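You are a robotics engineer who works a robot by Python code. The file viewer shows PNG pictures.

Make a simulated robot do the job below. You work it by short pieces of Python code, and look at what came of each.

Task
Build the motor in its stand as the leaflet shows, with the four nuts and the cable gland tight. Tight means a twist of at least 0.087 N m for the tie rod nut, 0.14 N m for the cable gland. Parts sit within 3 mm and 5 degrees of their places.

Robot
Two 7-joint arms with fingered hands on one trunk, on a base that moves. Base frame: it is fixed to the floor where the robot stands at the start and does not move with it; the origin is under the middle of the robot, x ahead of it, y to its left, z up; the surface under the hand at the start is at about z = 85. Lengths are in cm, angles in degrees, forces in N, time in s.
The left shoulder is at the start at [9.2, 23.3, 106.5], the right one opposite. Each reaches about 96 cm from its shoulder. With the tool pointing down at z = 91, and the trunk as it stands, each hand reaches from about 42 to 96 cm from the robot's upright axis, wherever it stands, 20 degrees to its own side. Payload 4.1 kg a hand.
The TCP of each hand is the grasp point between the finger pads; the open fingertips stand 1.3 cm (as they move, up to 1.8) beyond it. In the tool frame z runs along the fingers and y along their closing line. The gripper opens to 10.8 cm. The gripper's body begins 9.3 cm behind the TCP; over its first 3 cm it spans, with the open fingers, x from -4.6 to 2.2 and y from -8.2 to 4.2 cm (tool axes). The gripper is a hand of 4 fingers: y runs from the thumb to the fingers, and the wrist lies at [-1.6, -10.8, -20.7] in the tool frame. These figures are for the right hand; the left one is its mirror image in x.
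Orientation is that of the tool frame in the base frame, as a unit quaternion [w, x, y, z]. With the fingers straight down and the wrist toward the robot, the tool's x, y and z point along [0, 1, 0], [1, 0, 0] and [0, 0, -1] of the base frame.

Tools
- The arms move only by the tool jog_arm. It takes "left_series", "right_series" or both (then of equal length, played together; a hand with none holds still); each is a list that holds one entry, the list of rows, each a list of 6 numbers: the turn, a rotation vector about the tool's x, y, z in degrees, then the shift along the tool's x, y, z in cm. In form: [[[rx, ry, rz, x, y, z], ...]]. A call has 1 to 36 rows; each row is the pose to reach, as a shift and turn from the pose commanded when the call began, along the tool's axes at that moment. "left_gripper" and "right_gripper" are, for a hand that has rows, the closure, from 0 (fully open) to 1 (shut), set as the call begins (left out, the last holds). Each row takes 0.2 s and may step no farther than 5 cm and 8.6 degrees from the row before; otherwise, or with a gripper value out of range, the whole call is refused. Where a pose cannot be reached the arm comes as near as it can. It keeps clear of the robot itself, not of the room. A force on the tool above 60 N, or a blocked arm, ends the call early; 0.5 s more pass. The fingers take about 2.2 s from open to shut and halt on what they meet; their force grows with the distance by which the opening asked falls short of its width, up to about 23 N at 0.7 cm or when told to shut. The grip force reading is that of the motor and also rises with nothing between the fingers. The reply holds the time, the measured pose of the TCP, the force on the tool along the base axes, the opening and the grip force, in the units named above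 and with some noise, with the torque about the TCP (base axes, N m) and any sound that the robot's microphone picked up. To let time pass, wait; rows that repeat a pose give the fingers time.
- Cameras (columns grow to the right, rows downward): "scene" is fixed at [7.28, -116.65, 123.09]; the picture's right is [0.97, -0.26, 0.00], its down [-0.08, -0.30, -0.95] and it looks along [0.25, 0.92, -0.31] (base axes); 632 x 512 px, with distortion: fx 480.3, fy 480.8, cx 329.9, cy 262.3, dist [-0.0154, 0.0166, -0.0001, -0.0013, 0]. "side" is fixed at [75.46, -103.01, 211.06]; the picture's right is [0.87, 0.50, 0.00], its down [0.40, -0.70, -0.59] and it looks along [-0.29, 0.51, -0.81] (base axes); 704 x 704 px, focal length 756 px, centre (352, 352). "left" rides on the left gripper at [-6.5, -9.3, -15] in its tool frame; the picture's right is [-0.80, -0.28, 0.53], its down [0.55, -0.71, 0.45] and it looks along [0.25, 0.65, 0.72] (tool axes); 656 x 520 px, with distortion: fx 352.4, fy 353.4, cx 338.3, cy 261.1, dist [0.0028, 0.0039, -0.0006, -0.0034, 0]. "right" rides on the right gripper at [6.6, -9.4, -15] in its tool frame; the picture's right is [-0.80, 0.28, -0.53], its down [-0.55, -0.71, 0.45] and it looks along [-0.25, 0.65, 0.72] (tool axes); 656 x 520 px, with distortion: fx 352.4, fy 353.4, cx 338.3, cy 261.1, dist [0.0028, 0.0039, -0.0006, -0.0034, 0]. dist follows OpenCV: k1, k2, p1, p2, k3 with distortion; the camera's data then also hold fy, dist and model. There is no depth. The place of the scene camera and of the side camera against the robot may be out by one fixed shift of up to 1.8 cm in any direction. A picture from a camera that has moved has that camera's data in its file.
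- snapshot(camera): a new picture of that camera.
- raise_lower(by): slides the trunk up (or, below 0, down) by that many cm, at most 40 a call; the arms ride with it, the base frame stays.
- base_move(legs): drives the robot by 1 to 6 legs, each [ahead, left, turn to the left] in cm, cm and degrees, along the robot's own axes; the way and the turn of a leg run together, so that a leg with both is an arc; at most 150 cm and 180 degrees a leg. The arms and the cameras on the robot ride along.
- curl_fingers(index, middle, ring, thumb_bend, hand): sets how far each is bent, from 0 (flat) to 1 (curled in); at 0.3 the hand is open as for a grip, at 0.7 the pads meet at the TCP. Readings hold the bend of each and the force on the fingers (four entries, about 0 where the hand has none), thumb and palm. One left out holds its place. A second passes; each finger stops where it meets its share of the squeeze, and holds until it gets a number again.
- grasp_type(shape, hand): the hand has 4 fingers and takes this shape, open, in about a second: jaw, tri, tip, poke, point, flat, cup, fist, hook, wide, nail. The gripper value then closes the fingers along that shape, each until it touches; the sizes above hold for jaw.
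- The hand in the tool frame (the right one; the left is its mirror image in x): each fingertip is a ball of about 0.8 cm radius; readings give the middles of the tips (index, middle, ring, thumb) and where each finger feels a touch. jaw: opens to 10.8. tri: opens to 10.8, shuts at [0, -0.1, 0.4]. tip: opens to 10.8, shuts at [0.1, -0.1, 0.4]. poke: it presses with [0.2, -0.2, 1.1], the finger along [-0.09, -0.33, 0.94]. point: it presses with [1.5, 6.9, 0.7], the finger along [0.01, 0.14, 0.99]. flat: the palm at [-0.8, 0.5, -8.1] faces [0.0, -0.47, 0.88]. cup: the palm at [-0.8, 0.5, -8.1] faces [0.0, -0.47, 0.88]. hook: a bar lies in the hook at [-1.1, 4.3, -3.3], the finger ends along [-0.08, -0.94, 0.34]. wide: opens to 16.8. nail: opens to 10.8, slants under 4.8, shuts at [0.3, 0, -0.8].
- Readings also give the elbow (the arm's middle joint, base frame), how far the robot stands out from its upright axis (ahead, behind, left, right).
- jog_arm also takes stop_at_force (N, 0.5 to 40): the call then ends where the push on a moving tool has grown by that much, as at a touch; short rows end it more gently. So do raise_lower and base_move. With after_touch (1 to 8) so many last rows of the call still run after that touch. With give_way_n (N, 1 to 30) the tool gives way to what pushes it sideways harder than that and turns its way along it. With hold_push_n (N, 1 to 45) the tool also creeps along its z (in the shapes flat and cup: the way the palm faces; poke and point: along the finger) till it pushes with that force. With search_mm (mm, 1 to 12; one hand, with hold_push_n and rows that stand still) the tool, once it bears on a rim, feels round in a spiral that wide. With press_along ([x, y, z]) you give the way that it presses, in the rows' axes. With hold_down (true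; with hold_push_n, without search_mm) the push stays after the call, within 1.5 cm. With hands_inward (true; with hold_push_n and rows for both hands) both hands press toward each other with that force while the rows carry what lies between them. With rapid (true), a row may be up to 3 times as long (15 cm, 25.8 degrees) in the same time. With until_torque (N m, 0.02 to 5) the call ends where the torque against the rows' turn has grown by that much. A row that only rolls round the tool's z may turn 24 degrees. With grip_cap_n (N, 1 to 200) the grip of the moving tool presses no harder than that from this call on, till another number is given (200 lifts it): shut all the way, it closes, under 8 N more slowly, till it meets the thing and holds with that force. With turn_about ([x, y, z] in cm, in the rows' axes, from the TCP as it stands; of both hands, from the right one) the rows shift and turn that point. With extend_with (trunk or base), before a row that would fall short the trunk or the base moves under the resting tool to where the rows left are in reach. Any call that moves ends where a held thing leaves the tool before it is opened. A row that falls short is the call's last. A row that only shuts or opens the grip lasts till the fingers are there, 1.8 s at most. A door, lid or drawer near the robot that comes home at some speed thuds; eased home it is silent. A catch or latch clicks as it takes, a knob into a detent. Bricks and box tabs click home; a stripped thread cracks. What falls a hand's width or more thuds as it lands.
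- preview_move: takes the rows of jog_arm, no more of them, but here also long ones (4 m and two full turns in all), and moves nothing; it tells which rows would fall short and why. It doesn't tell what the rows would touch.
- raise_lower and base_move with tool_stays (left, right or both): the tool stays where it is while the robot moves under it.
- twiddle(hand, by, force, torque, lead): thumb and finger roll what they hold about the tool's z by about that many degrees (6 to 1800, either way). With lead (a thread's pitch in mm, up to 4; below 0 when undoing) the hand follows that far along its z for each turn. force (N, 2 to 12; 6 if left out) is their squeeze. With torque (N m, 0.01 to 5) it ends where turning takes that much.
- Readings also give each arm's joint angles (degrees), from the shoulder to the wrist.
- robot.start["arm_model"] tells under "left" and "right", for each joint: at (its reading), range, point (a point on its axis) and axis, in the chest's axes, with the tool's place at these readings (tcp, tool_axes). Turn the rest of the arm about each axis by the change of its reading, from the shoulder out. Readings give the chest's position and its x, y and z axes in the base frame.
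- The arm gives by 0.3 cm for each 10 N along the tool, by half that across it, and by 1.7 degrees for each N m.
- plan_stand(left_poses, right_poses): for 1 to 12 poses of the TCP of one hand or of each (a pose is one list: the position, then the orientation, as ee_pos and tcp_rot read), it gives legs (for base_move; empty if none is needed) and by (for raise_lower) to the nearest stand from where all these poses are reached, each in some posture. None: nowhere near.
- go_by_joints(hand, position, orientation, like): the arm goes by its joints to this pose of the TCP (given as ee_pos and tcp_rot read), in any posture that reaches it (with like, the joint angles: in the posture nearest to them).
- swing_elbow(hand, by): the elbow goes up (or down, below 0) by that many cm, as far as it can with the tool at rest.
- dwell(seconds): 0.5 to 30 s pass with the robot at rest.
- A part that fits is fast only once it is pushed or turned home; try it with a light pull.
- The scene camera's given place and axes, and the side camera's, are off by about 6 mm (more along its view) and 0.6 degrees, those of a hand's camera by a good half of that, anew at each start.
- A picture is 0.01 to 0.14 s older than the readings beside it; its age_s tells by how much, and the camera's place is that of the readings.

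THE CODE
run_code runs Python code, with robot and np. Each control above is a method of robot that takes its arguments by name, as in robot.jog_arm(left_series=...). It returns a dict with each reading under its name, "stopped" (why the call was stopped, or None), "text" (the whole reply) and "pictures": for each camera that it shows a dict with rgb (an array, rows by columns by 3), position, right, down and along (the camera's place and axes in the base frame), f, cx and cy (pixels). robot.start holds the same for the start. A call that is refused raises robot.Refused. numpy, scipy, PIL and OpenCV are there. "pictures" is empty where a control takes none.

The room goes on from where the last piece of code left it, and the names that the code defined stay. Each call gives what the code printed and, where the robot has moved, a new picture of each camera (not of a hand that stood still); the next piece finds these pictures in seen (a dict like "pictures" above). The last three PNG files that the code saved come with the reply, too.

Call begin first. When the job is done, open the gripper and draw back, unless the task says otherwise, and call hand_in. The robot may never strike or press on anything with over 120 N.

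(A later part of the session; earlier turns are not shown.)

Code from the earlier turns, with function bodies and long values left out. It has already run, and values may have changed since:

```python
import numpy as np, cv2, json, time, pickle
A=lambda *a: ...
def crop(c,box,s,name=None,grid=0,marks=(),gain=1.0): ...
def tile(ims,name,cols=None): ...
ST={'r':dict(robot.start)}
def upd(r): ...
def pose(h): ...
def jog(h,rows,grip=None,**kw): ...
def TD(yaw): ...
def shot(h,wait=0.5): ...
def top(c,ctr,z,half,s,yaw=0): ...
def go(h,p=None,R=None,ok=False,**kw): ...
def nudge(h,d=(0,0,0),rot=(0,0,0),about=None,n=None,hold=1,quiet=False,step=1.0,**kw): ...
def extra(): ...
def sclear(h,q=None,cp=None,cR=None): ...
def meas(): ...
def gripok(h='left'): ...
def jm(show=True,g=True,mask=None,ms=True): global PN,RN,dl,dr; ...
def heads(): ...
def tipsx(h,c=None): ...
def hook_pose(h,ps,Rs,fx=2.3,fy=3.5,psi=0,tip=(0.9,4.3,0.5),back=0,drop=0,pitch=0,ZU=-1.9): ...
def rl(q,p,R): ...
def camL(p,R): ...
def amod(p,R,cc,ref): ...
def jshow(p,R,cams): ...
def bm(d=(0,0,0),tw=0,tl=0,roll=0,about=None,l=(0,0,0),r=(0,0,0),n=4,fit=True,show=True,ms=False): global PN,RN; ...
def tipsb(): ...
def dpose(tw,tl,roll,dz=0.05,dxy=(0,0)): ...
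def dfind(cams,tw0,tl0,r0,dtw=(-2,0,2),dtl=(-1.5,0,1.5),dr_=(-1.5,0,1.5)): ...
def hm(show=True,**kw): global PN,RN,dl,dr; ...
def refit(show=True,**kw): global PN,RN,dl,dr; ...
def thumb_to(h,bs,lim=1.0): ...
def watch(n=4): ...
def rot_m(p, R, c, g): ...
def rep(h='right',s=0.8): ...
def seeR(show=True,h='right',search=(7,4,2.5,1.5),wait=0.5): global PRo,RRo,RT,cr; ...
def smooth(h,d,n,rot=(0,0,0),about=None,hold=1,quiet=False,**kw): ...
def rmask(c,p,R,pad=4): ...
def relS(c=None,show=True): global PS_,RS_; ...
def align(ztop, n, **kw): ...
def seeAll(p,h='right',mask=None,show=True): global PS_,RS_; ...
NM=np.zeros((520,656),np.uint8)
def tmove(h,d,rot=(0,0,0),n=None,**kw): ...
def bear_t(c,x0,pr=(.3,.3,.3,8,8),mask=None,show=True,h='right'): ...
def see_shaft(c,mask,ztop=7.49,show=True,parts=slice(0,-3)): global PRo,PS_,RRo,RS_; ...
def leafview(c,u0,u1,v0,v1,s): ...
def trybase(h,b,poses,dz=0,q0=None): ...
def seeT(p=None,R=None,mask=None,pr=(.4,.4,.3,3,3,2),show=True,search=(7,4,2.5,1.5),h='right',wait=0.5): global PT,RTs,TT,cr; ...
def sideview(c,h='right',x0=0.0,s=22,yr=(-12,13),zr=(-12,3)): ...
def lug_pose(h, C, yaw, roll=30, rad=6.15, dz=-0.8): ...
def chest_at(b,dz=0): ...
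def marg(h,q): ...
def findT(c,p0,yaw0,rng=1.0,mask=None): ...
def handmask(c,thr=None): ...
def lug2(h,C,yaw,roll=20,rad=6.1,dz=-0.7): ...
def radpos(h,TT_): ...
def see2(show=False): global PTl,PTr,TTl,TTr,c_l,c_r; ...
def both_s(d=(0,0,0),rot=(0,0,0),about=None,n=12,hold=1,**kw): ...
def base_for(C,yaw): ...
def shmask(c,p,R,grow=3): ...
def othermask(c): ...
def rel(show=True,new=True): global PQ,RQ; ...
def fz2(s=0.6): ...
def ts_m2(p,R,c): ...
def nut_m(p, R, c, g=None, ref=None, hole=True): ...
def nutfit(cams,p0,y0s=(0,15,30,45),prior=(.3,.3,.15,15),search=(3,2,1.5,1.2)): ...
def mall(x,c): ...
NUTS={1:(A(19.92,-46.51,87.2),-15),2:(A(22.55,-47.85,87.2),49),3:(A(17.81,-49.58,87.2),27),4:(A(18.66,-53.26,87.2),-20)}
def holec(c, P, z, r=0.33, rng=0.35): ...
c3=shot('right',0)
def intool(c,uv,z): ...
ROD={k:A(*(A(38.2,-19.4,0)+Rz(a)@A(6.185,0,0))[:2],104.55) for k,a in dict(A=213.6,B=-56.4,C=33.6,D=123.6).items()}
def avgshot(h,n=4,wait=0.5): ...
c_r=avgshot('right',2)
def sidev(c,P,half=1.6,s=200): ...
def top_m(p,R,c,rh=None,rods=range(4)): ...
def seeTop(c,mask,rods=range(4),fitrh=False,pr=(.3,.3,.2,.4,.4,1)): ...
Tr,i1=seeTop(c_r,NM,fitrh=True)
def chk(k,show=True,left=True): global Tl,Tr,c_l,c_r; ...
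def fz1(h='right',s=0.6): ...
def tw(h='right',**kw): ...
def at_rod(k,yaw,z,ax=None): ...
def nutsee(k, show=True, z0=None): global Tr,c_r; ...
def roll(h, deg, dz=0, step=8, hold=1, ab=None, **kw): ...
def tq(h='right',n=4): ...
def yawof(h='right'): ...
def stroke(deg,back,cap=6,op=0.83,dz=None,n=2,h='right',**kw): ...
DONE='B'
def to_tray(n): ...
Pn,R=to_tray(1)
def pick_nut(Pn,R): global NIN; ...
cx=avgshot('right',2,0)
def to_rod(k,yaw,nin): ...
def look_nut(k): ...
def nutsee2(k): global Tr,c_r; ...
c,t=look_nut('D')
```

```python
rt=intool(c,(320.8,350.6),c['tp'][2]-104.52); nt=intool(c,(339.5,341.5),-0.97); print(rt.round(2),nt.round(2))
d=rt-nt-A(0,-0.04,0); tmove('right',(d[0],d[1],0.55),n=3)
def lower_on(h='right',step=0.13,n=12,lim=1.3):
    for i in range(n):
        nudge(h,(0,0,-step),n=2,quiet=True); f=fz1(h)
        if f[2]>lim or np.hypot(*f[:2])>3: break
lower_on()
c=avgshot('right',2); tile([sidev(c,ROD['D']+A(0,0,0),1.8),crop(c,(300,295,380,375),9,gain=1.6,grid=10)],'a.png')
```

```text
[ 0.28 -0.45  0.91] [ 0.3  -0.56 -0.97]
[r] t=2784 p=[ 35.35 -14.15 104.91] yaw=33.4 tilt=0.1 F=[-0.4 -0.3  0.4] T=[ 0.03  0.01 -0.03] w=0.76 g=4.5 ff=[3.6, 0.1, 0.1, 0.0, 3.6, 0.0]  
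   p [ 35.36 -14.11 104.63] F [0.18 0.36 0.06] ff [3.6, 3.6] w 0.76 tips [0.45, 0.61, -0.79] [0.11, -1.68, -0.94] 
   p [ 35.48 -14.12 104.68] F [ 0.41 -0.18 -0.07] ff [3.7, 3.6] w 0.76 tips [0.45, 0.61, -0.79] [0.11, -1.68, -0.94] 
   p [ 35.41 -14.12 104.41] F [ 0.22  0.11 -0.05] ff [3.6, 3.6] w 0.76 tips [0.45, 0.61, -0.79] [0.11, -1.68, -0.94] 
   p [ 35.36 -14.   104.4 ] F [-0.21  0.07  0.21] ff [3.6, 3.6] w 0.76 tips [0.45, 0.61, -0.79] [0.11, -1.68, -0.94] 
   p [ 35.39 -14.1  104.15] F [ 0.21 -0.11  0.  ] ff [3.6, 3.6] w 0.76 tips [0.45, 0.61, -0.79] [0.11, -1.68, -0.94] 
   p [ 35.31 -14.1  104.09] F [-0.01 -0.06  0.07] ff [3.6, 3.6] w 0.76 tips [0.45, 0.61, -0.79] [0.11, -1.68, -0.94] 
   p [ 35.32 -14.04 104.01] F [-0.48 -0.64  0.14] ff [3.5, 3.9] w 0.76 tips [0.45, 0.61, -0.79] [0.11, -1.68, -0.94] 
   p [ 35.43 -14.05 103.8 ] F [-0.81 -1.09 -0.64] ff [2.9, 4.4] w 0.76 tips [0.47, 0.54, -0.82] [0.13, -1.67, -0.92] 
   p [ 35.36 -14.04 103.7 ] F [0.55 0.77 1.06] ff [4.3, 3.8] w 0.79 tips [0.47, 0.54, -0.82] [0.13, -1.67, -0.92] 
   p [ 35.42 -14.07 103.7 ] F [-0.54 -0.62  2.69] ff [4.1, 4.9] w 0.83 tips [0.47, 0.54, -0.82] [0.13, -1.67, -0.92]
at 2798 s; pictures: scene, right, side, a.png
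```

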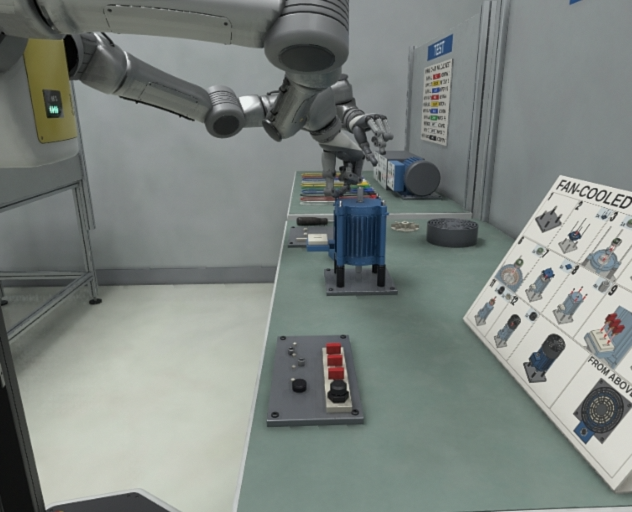

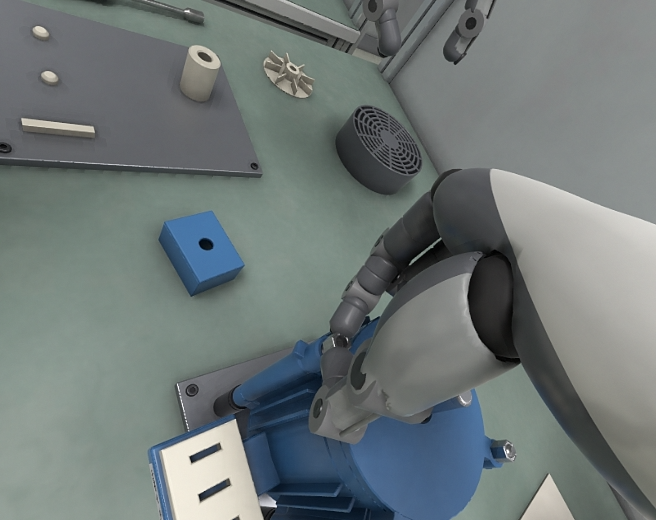

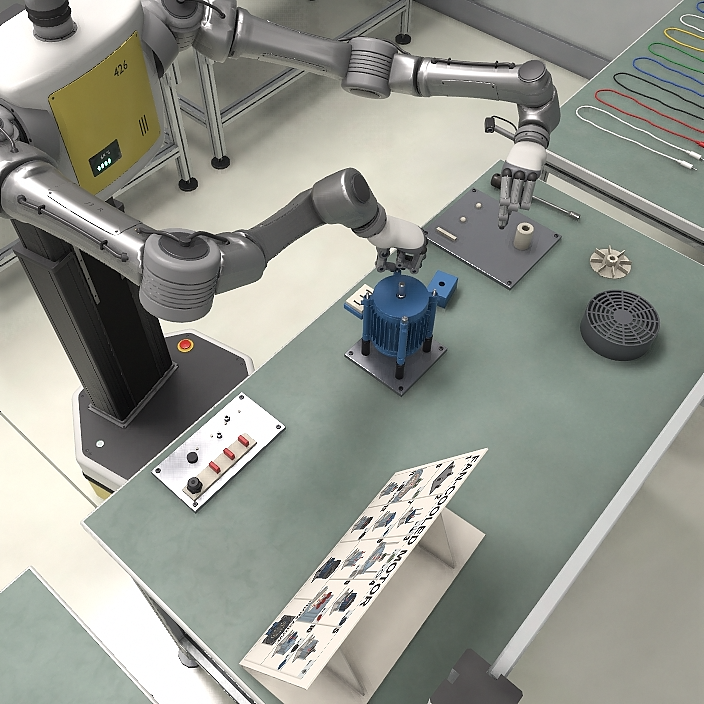

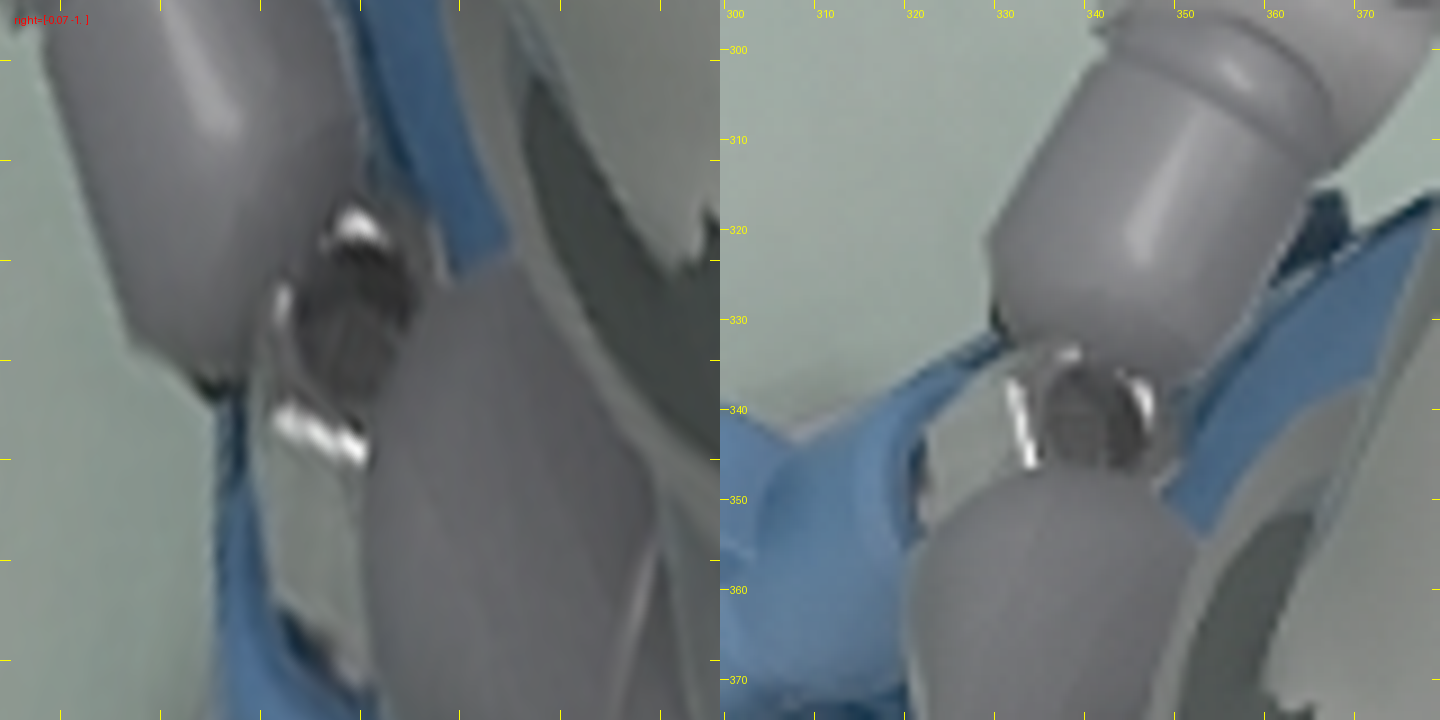

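```python
roll('right',30,0.01,ab=A(0.28,-0.55,0)); fz1()
jog('right',[[0]*6]*3,grip=0.76); tmove('right',(0.05,-0.52,0),quiet=True); jog('right',[[0]*6]*2,grip=0.83); roll('right',-60)
nudge('right',(0,0,-0.12),quiet=True)
def stroke2(deg,back,dz,g=0.92,op=0.83,h='right',n=1,centre=True,pr=True):
    jog(h,[[0]*6]*3,grip=g,grip_cap_n=6); r=upd(robot.dwell(seconds=0.5)); f0=A(r[h+'_mean force']); ff0=r[h+'_finger forces'][::4]
    t0=A(r[h+'_fingertips']); g0=np.linalg.norm(t0[0]-t0[3])
    r=roll(h,deg,dz); T,f=tq(h,n); r=ST['r']; t=A(r[h+'_fingertips']); gap=np.linalg.norm(t[0]-t[3])
    if pr: print('  F0',f0.round(1),ff0,'%.2f'%g0,'| yaw %.0f z %.2f'%(yawof(h),pose(h)[0][2]),'Tz %.2f'%T[2],'F',f.round(1),r[h+'_finger forces'][::4],'gap %.2f'%gap,extra())
    jog(h,[[0]*6]*2,grip=op)
    if centre:
        fm=(f0+f)/2; d=A(fm[0],fm[1],0)*0.04
        if np.linalg.norm(d)>0.04: nudge(h,np.clip(d,-0.1,0.1),quiet=True,hold=0)
    if back: roll(h,-back,0,step=12)
    return dict(f0=f0,f=f,gap=gap,T=T[2],ff=r[h+'_finger forces'][::4])
for i in range(8):
    s=stroke2(60,60,0.012)
    if np.linalg.norm(s['f'])>5 or s['gap']<1.8: break
roll('right',30); c=avgshot('right',2); tile([sidev(c,ROD['D']+A(0,0,-0.3),1.8),crop(c,(300,295,380,375),9,gain=1.6,grid=10)],'a.png'); roll('right',-30)
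```

```text
p [ 35.34 -14.38 103.78] F [-2.04  0.37  2.29] ff [3.6, 4.6] w 0.85 tips [0.29, 0.51, -0.78] [0.13, -1.67, -0.92] 
  F0 [-0.6 -0.6  0.6] [0.4, 0.7] 2.54 | yaw 4 z 103.35 Tz 0.03 F [0.1 0.1 0.2] [0.1, 0.0] gap 2.41 
  F0 [-0.3 -0.8  0.5] [0.1, 0.8] 2.60 | yaw 4 z 103.37 Tz 0.01 F [-0.4 -0.2  0.3] [0.0, 0.0] gap 2.33 
  F0 [ 0.3 -0.1  0.7] [0.9, 0.8] 2.49 | yaw 4 z 103.52 Tz 0.00 F [-0.2  0.2  0. ] [0.0, 0.1] gap 2.37 
  F0 [-0.3 -0.1 -0.1] [0.2, 0.7] 2.62 | yaw 4 z 103.39 Tz 0.01 F [ 0.1 -0.   0.4] [0.7, 0.2] gap 2.52 
  F0 [-0.5 -1.6  0. ] [1.9, 3.5] 2.34 | yaw 4 z 103.60 Tz 0.00 F [ 0.1 -1.1  0.8] [1.1, 1.5] gap 2.51 
  F0 [-0.  -0.4 -0.3] [0.9, 0.6] 2.64 | yaw 4 z 103.38 Tz 0.01 F [-0.2 -0.3 -0.1] [0.0, 0.0] gap 2.63 
  F0 [ 0.3 -0.1  0. ] [1.8, 1.5] 2.42 | yaw 4 z 103.37 Tz -0.01 F [ 0.2 -0.1 -0.3] [0.0, 0.3] gap 2.25 
  F0 [-0.1 -0.   0.1] [0.1, 0.1] 2.39 | yaw 4 z 103.39 Tz -0.04 F [-0.  -0.3  0.2] [0.4, 0.1] gap 2.54
at 2869 s; pictures: scene, right, side, a.png
```

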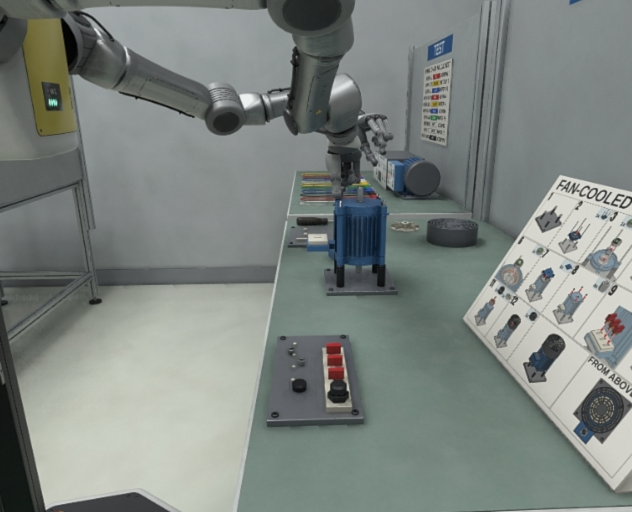

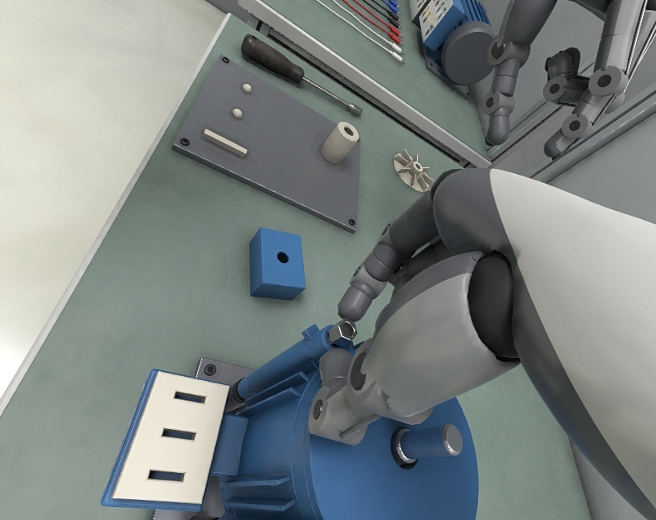

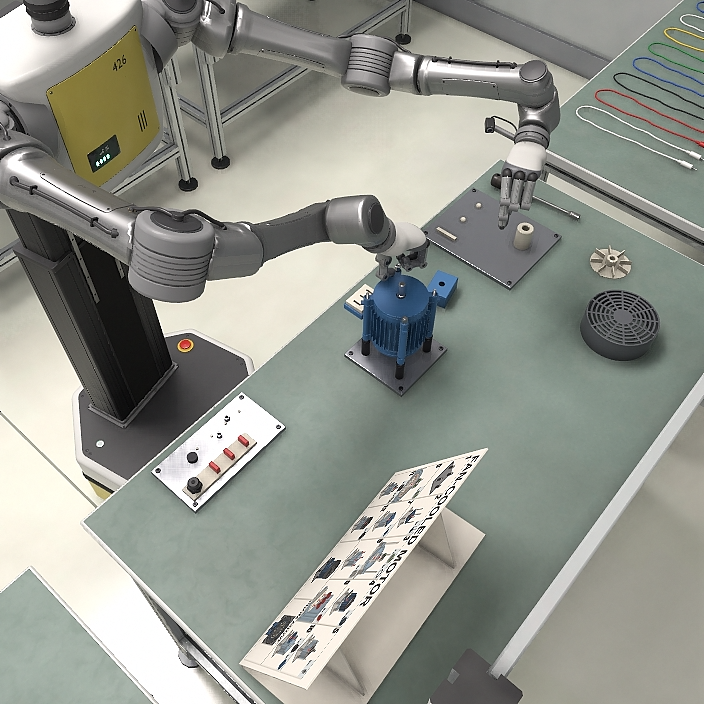

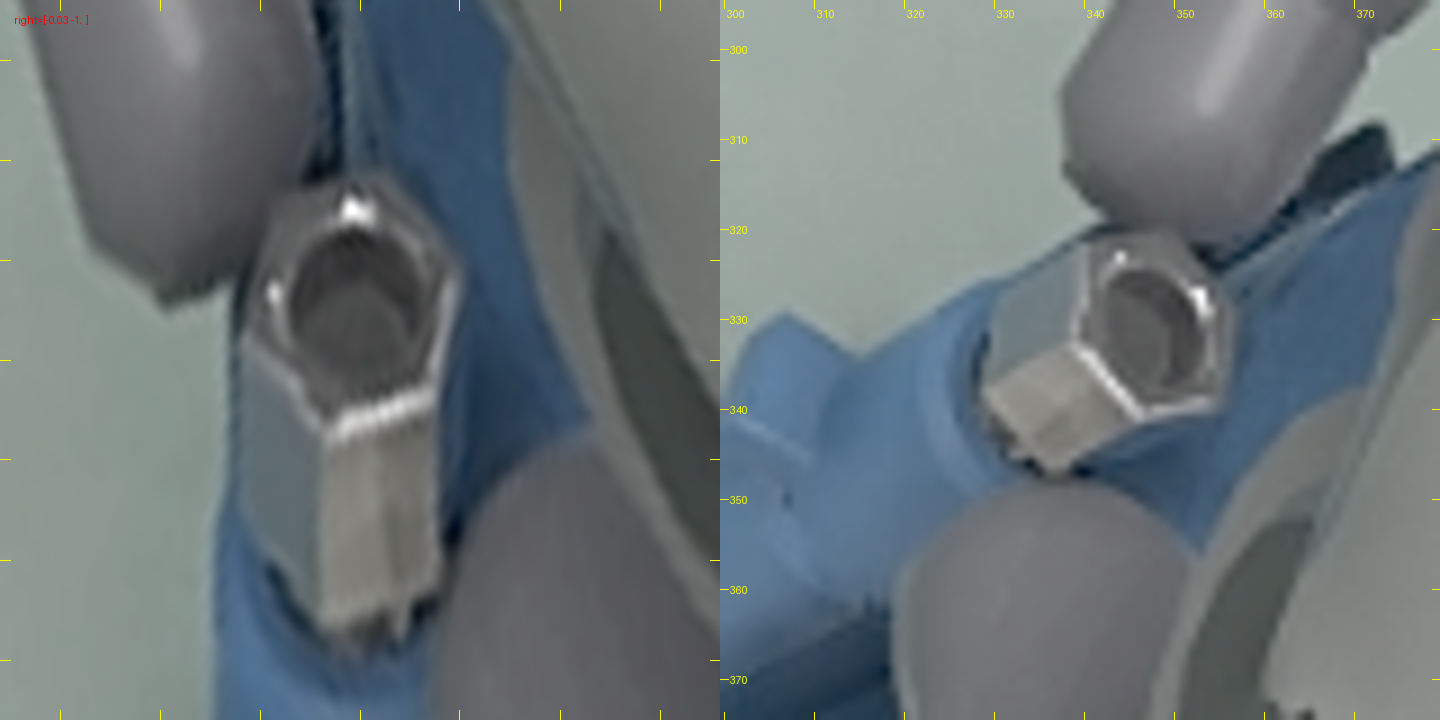

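```python
def stroke3(deg,back,dz,g=0.98,op=0.83,h='right',n=1,push=0.0,centre=True,cap=6):
    jog(h,[[0]*6]*4,grip=g,grip_cap_n=cap)
    if push: jog(h,[[0,0,0,0,0,push]]*2)
    r=upd(robot.dwell(seconds=0.5)); f0=A(r[h+'_mean force']); ff0=r[h+'_finger forces'][::4]
    t0=A(r[h+'_fingertips']); g0=np.linalg.norm(t0[0]-t0[3])
    if np.linalg.norm(f0)>6 or g0<1.8: f=f0;T=A(0,0,0);gap=g0; done=0
    else:
        r=roll(h,deg,dz); T,f=tq(h,n); r=ST['r']; t=A(r[h+'_fingertips']); gap=np.linalg.norm(t[0]-t[3]); done=1
    print('  F0',f0.round(1),ff0,'%.2f'%g0,'| yaw %.0f z %.2f'%(yawof(h),pose(h)[0][2]),'Tz %.2f'%T[2],'F',f.round(1),r[h+'_finger forces'][::4],'gap %.2f'%gap,extra())
    jog(h,[[0,0,0,0,0,-push]]*2,grip=op)
    if centre:
        fm=(f0+f)/2; d=A(fm[0],fm[1],0)*0.04
        if np.linalg.norm(d)>0.04: nudge(h,np.clip(d,-0.1,0.1),quiet=True,hold=0)
    if back and done: roll(h,-back,0,step=12)
    return dict(f0=f0,f=f,gap=gap,T=T[2],ff=r[h+'_finger forces'][::4],ok=done and np.linalg.norm(f)<6 and gap>1.8)
def peek(k,a=30):
    if a: roll('right',a)
    c=avgshot('right',2); tile([sidev(c,ROD[k]+A(0,0,-0.3),1.8),crop(c,(300,295,380,375),9,gain=1.6,grid=10)],'a.png')
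    if a: roll('right',-a)
    return c
nudge('right',(0,0,0.08),quiet=True); roll('right',-10)
s=stroke3(70,60,0.0,push=0.1)
for i in range(5):
    s=stroke3(60,60,0.0,push=0.1)
    if not s['ok']: break
c=peek('D')
```

```text
F0 [-1.2  2.8  4.4] [5.8, 1.8] 1.56 | yaw 73 z 103.44 Tz 0.00 F [-1.2  2.8  4.4] [5.8, 1.8] gap 1.56 
  F0 [-2.4  2.   5. ] [3.5, 1.7] 1.81 | yaw 14 z 103.30 Tz 0.01 F [1.2 2.  5. ] [3.4, 1.4] gap 1.54
at 2891 s; pictures: scene, right, side, a.png
```

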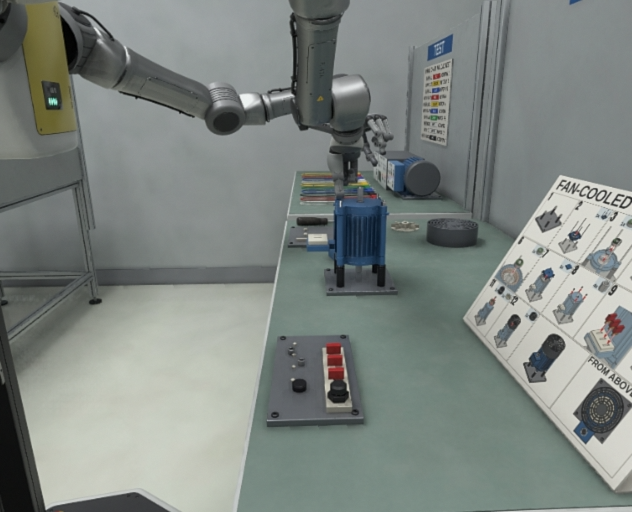

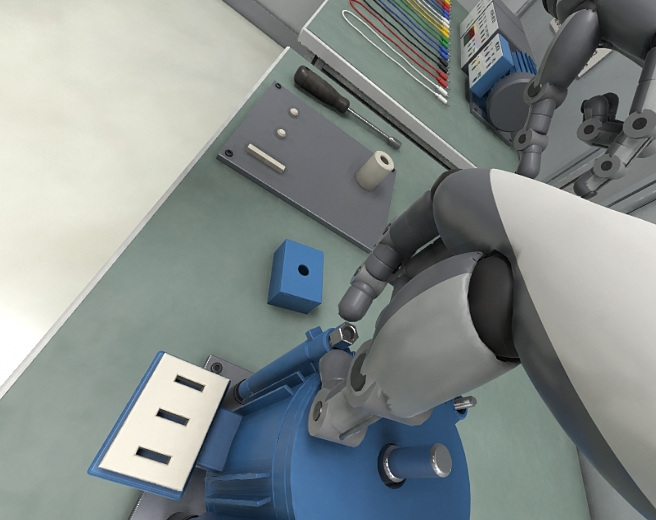

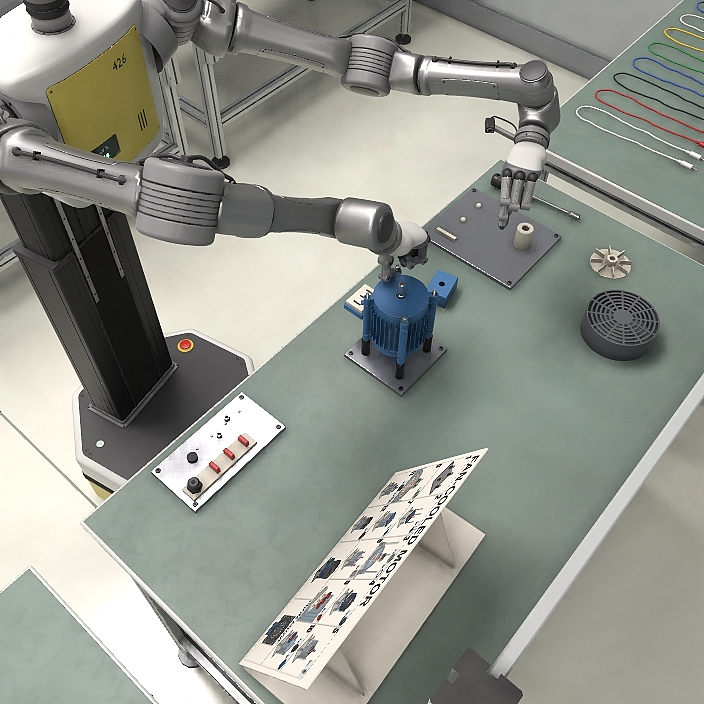

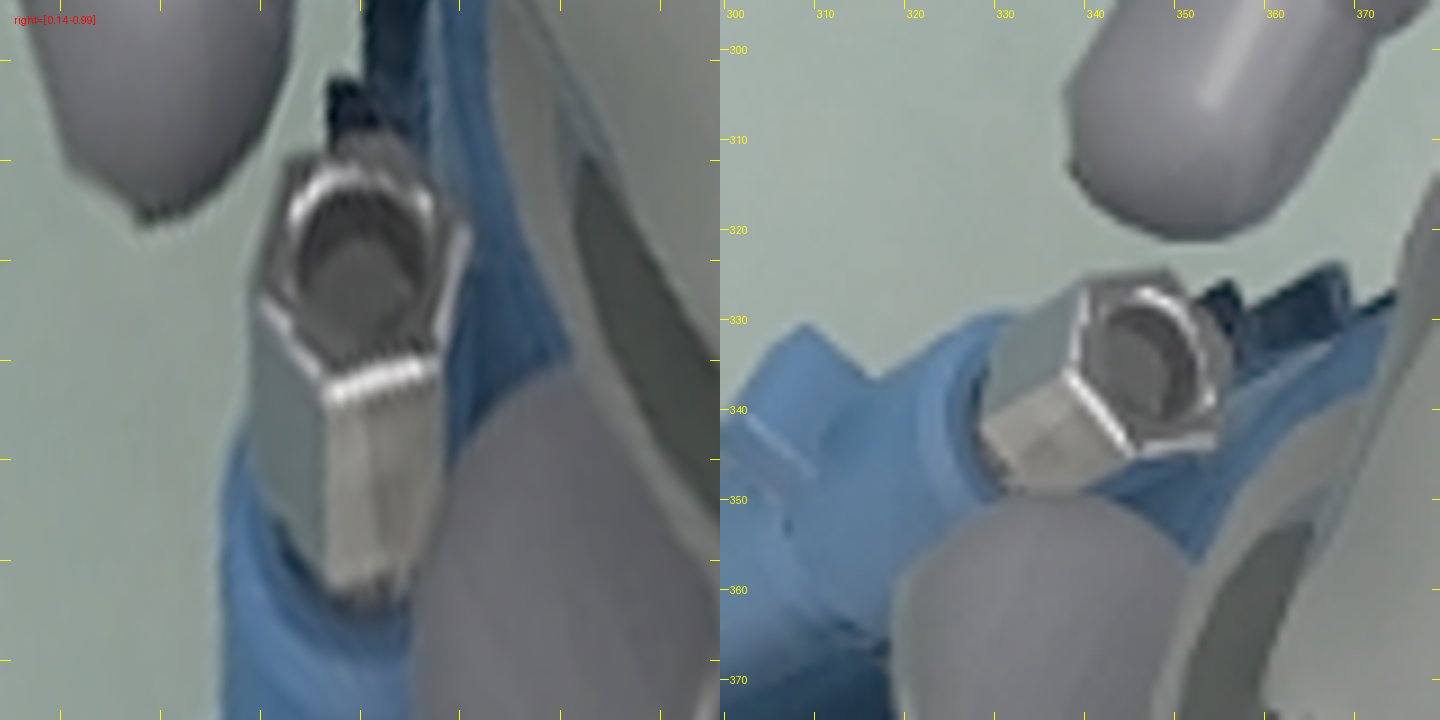

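```python
print(ST['r']['right_joint angles'])
roll('right',yawof()-22); nudge('right',(0,0,0.3),quiet=True)
upd(robot.swing_elbow(hand='right',by=-12)); print(ST['r']['right_joint angles'])
jog('right',[[0]*6]*2,grip=0.8)
c=avgshot('right',2); Pn=holec(c,A(34.8,-14.25,0),104.75); print(((Pn-c['tp'])@c['tR']).round(2),c['tp'].round(2))
i0=crop(c,(300,295,380,375),9,gain=1.6,grid=10)
jog('right',[[0]*6]*5,grip=1.0,grip_cap_n=5); rep()
c=avgshot('right',2); l1=avgshot('left',4,0); tile([i0,crop(c,(300,295,380,375),9,gain=1.6,grid=10),sidev(l1,ROD['D'],1.8)],'a.png')
```

```text
[100.9, 23.3, -113.1, 92.5, 86.3, -14.4, 22.2]
[69.5, 18.5, -76.4, 97.8, 34.7, -75.6, 74.6]
[ 0.08 -0.07 -1.02] [ 34.8  -14.27 103.73]
  F [-0.53, -0.51, -0.02] T [ 0.04 -0.03 -0.01] w 0.51 g 5.7 ff [4.1, 0.0, 0.1, 0.1, 5.1, 0.0] 
     tips [[0.23, 1.12, -0.69], [-1.0, -0.26, -6.21], [-2.72, -0.57, -6.94], [0.2, -1.07, -0.93]] touch [[0.34, 0.45, -0.71], None, None, [0.17, -0.47, -0.93]]
at 2900 s; pictures: scene, right, side
```

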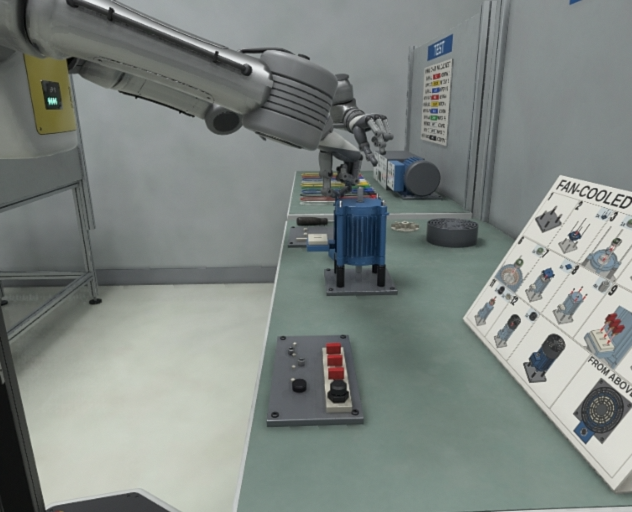

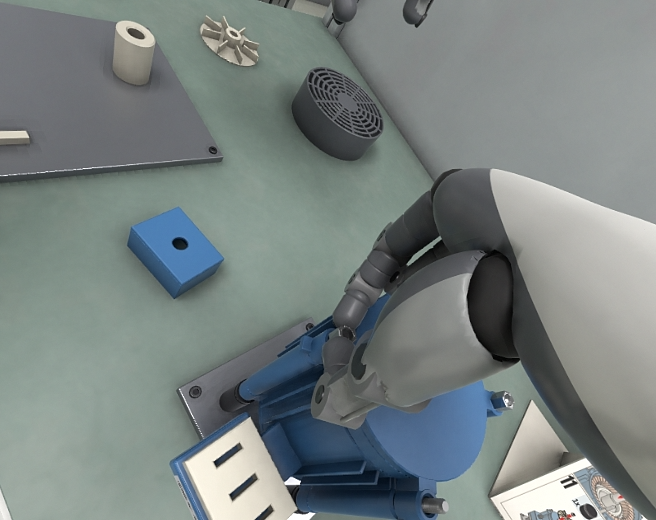

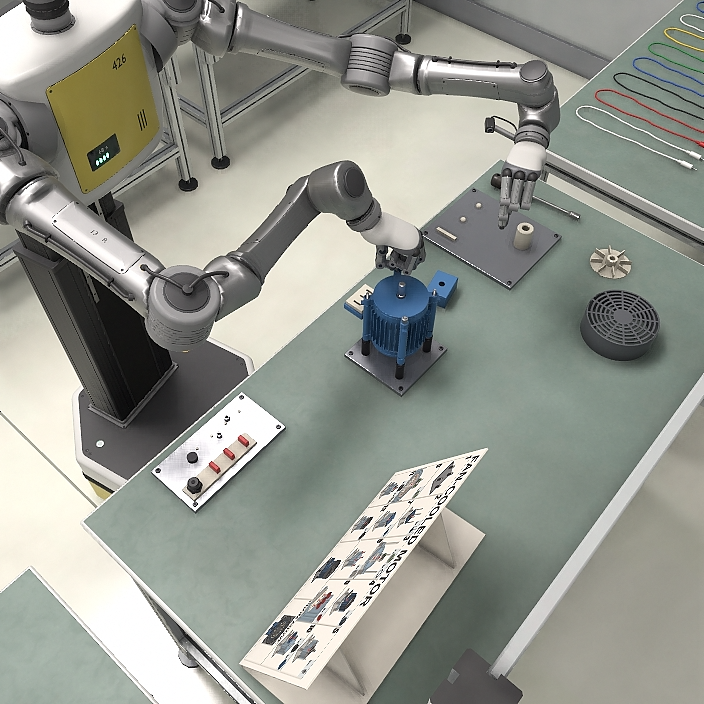

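```python
jog('right',[[0]*6]*3,grip=0.83); tmove('right',(-0.12,-0.06,0),quiet=True)
s=stroke3(20,60,0.0,g=1.0,cap=5,push=0.1,centre=False)
for i in range(6):
    s=stroke3(60,60,0.012,g=1.0,cap=5,push=0.1)
    if not s['ok']: break
c=peek('D')
```

```text
F0 [0.6 0.8 0.7] [2.1, 1.4] 1.74 | yaw 22 z 103.62 Tz 0.00 F [0.6 0.8 0.7] [2.1, 1.4] gap 1.74 
  F0 [-0.6  0.1  1.1] [0.8, 1.6] 1.75 | yaw 22 z 103.56 Tz 0.00 F [-0.6  0.1  1.1] [0.8, 1.6] gap 1.75
at 2914 s; pictures: scene, right, side, a.png
```

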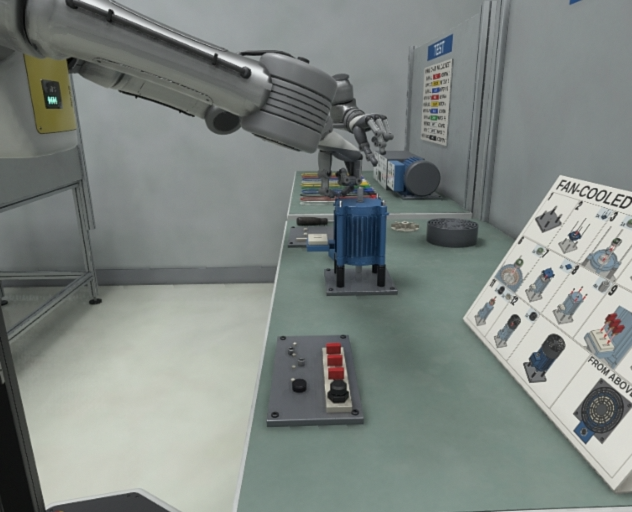

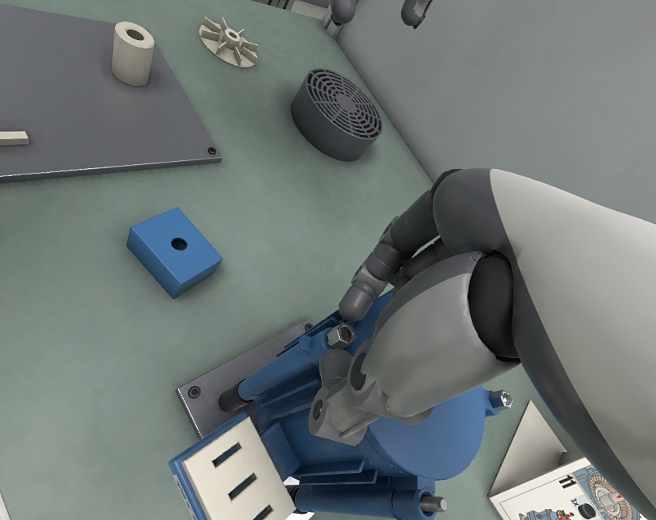

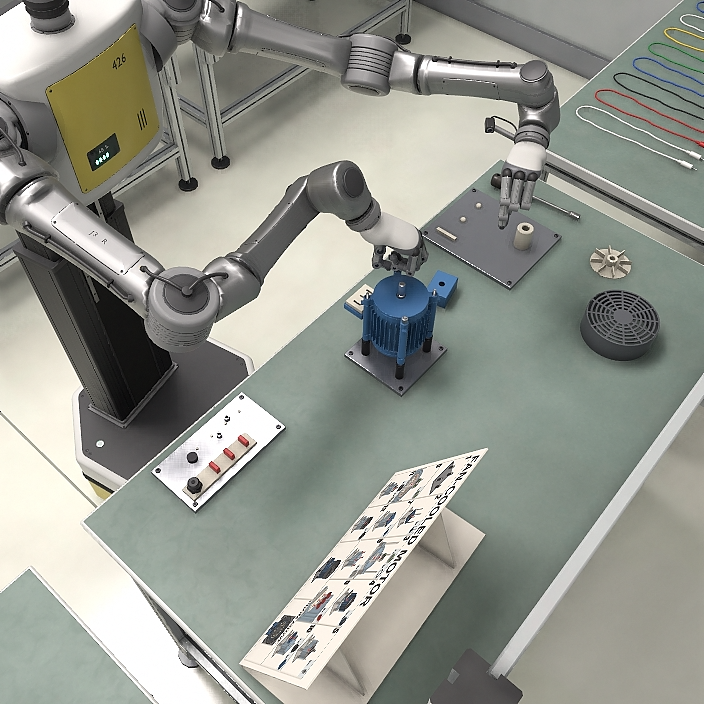

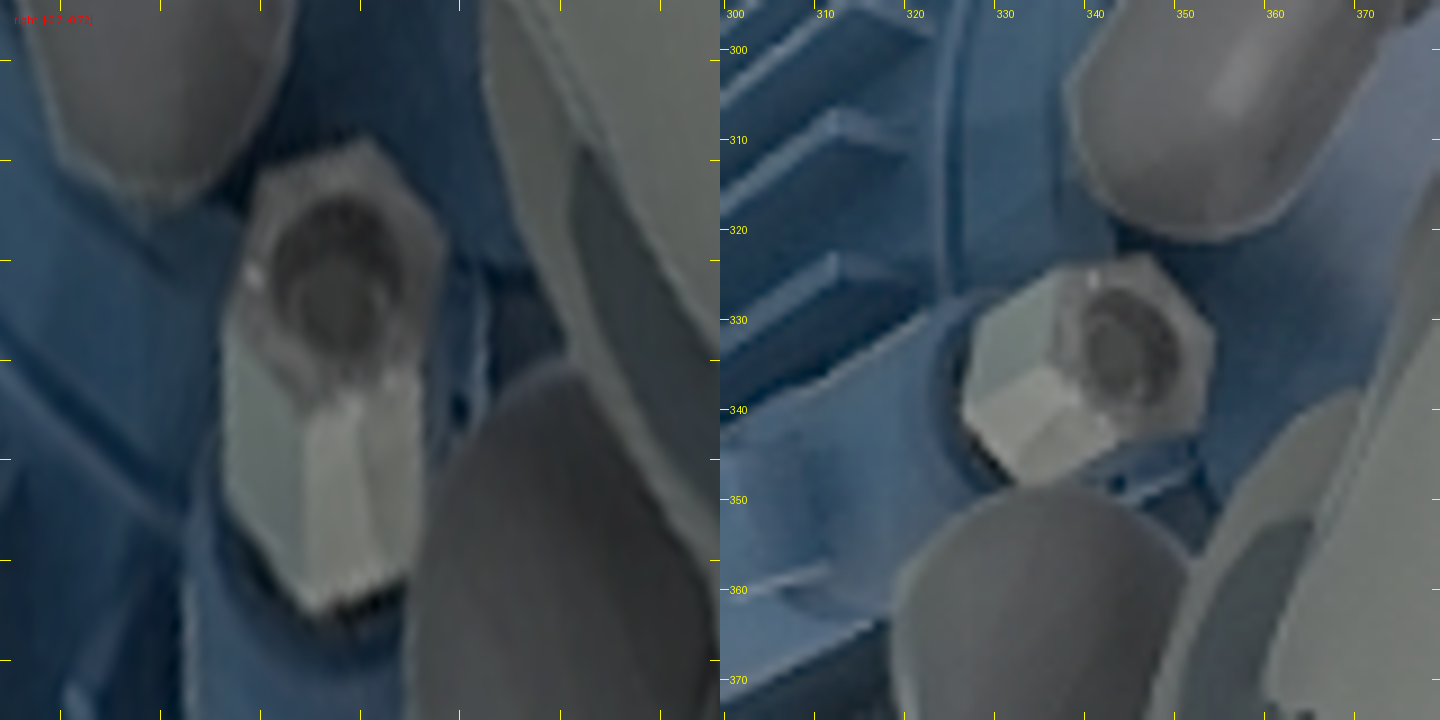

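```python
ims=[]
def snapn():
    c=shot('right',0); ims.append(crop(c,(300,295,380,375),7,gain=1.6))
snapn()
jog('right',[[0]*6]*4,grip=1.0,grip_cap_n=5); r=ST['r']; print(r['right_fingertips'],r['right_finger forces'],r['right_gripper_width']); snapn()
jog('right',[[0,0,0,0,0,0.1]]*2); r=ST['r']; print(r['right_fingertips'],r['right_finger forces'],r['right_gripper_width']); snapn()
rep(); snapn(); rep(); snapn()
tile(ims,'a.png',cols=3)
```

```text
[[0.38, 1.11, -0.87], [-0.94, -0.23, -5.97], [-2.67, -0.58, -6.76], [0.19, -1.12, -0.79]] [3.6, 0.0, 0.0, 0.0, 5.1, 0.0] 0.67
[[0.38, 1.11, -0.87], [-0.94, -0.23, -5.97], [-2.85, -0.53, -6.94], [0.19, -1.12, -0.79]] [4.0, 0.1, 0.0, 0.0, 5.2, 0.0] 0.7
  F [-0.47, -1.67, 1.1] T [ 0.01 -0.01  0.  ] w 0.71 g 4.8 ff [3.9, 0.0, 0.1, 0.1, 5.2, 0.0] 
     tips [[0.38, 1.11, -0.87], [-0.94, -0.23, -5.97], [-2.85, -0.53, -6.94], [0.19, -1.12, -0.79]] touch [[0.19, 0.5, -0.77], None, None, [0.31, -0.53, -0.88]]
  F [-0.45, -1.41, 0.63] T [0.08 0.   0.  ] w 0.71 g 4.9 ff [4.1, 0.0, 0.0, 0.0, 5.3, 0.1] 
     tips [[0.38, 1.11, -0.87], [-0.94, -0.23, -5.97], [-2.85, -0.53, -6.94], [0.19, -1.12, -0.79]] touch [[0.22, 0.49, -0.76], None, None, [0.3, -0.52, -0.98]]
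at 2918 s; pictures: scene, right, side, a.png
```

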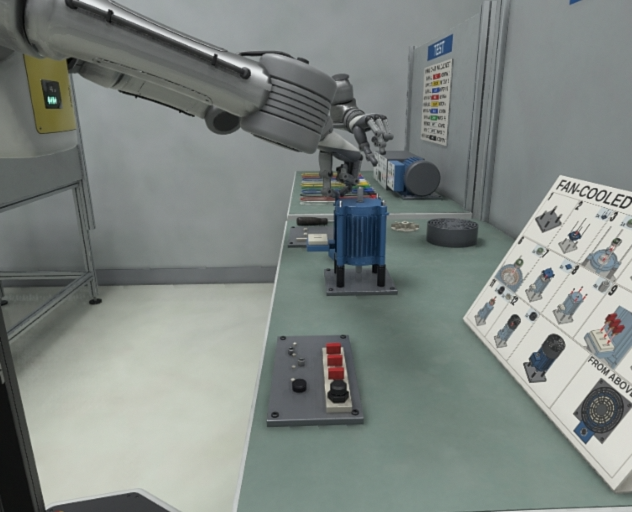

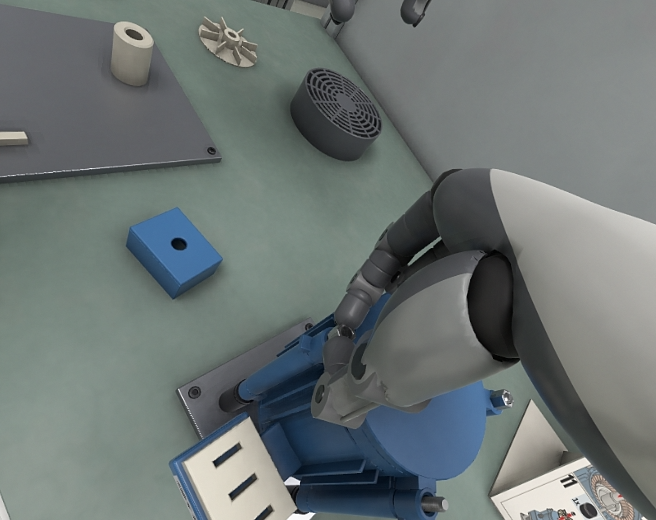

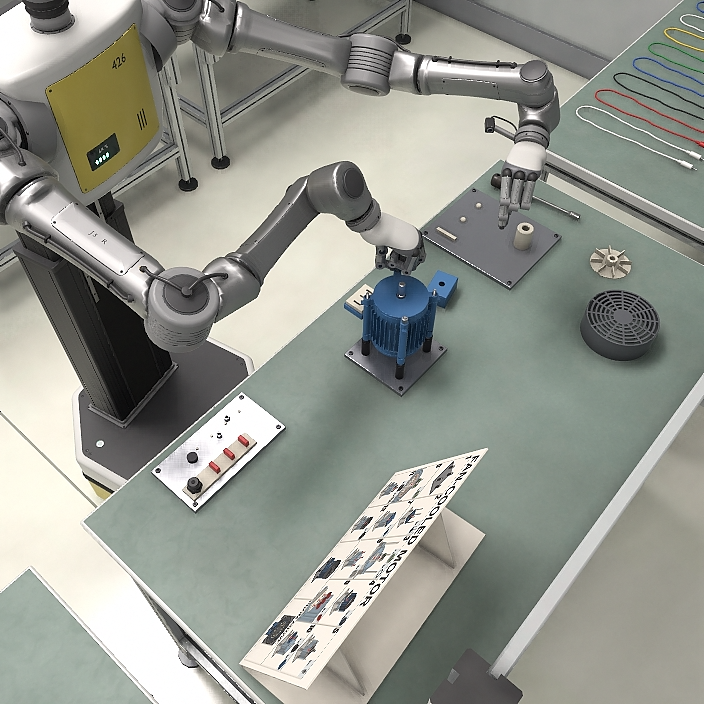

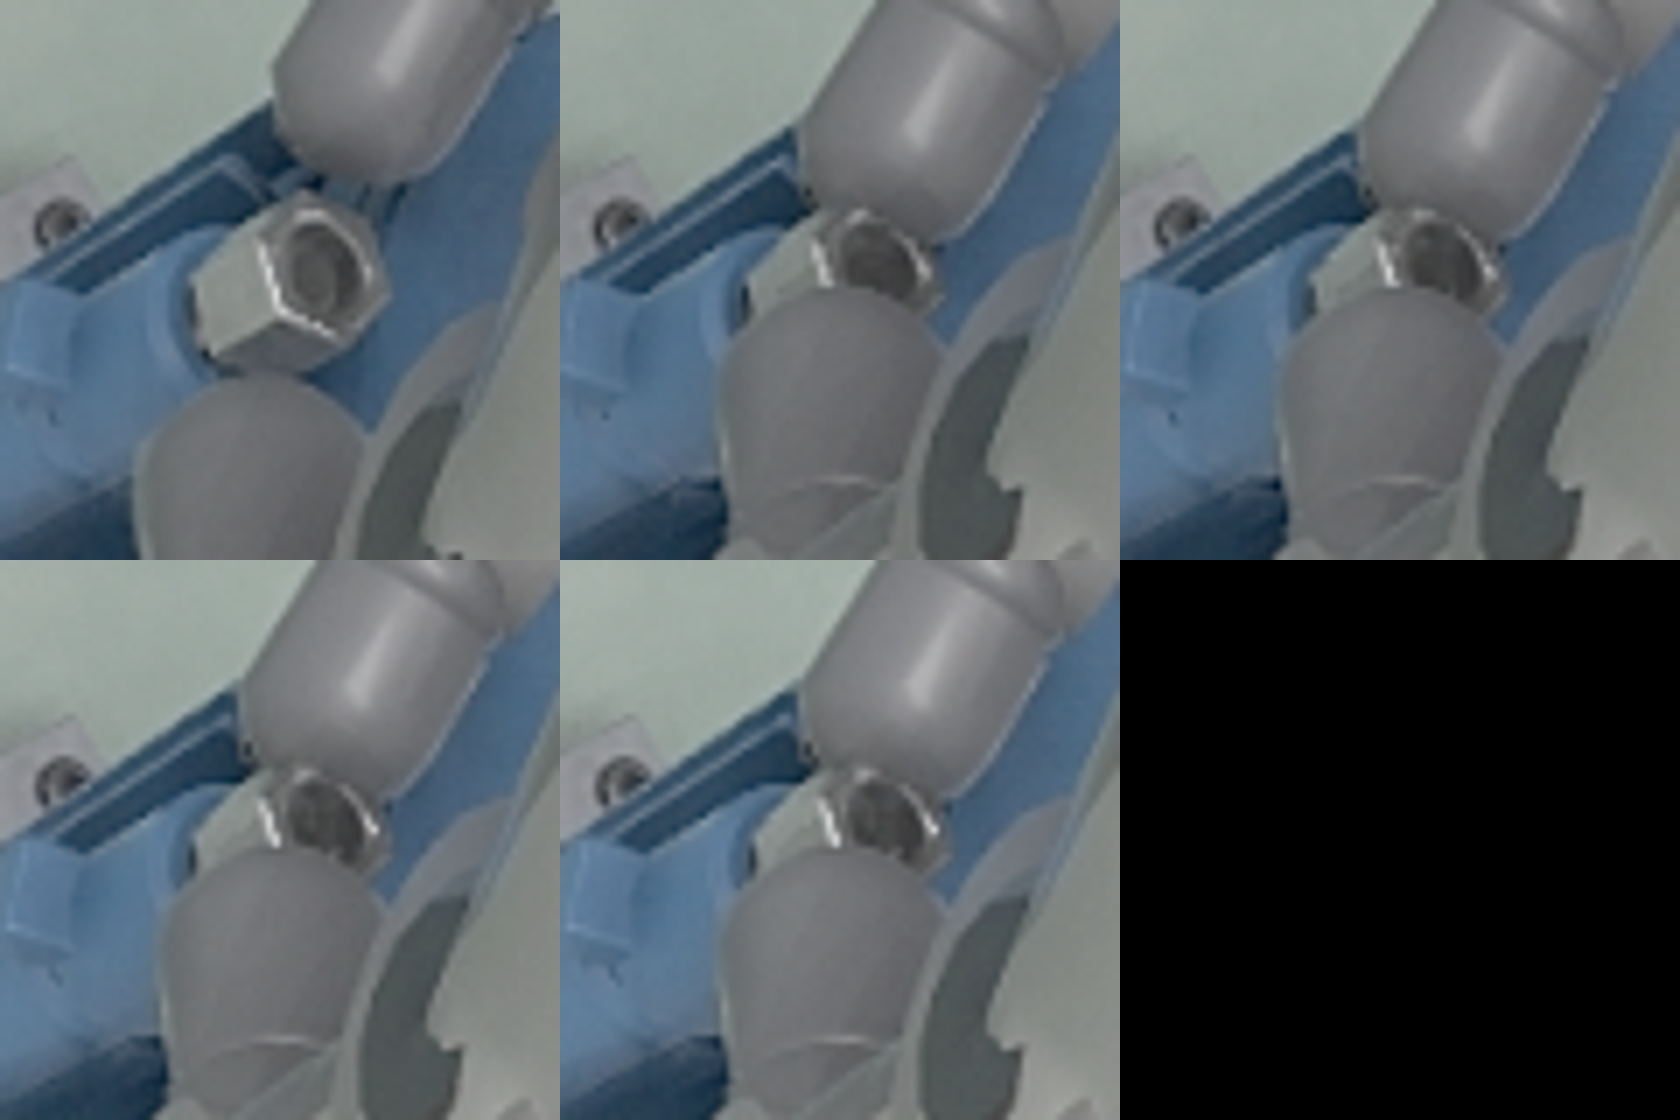

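```python
def gapof(h='right'):
    t=A(ST['r'][h+'_fingertips']); return np.linalg.norm(t[0]-t[3])
def stroke4(deg,back,dz,push=0.0,cap=4,op=0.83,h='right',centre=True,tries=3,pr=True):
    for k in range(tries):
        jog(h,[[0]*6]*4,grip=1.0,grip_cap_n=cap); r=upd(robot.dwell(seconds=0.5)); g0=gapof(h); ff0=r[h+'_finger forces'][::4]; f0=A(r[h+'_mean force'])
        if g0>1.95 and np.linalg.norm(f0)<5: break
        print('   retry',round(g0,2),ff0,f0); jog(h,[[0]*6]*3,grip=0.8)
    else: return dict(ok=False)
    if push: jog(h,[[0,0,0,0,0,push]])
    roll(h,deg,dz); r=upd(robot.dwell(seconds=0.5)); f=A(r[h+'_mean force']); T=r[h+'_torque'][2]; gap=gapof(h); ff=r[h+'_finger forces'][::4]
    if pr: print('  F0',f0.round(1),ff0,'%.2f'%g0,'| yaw %.0f z %.2f'%(yawof(h),pose(h)[0][2]),'Tz %.2f'%T,'F',f.round(1),ff,'gap %.2f'%gap,extra())
    jog(h,[[0]*6]*2,grip=op)
    fm=(f0+f)/2; d=A(fm[0],fm[1],0)*0.04*centre
    if np.linalg.norm(d)<0.04: d*=0
    d=np.clip(d,-0.1,0.1)+A(0,0,push)
    if np.linalg.norm(d)>0: nudge(h,d,quiet=True,hold=0)
    if back: roll(h,-back,0,step=12)
    return dict(f0=f0,f=f,gap=gap,T=T,ff=ff,ok=np.linalg.norm(f)<6 and gap>1.8)
roll('right',20); fz1(); jog('right',[[0]*6]*2,grip=0.83); nudge('right',(0,-0.05,0.08),quiet=True); roll('right',-60)
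for i in range(6):
    s=stroke4(60,60,0.012,push=0.1)
    if not s['ok']: break
c=peek('D')
```

```text
p [ 34.7  -14.43 103.75] F [-0.47  0.65  0.61] ff [4.4, 4.8] w 0.71 tips [0.38, 1.11, -0.87] [0.19, -1.12, -0.79] 
  F0 [ 0.1 -0.7  0.3] [3.9, 5.0] 2.22 | yaw 2 z 103.61 Tz 0.02 F [-0.5  0.3  0.2] [1.8, 2.7] gap 1.58
at 2935 s; pictures: scene, right, side, a.png
```

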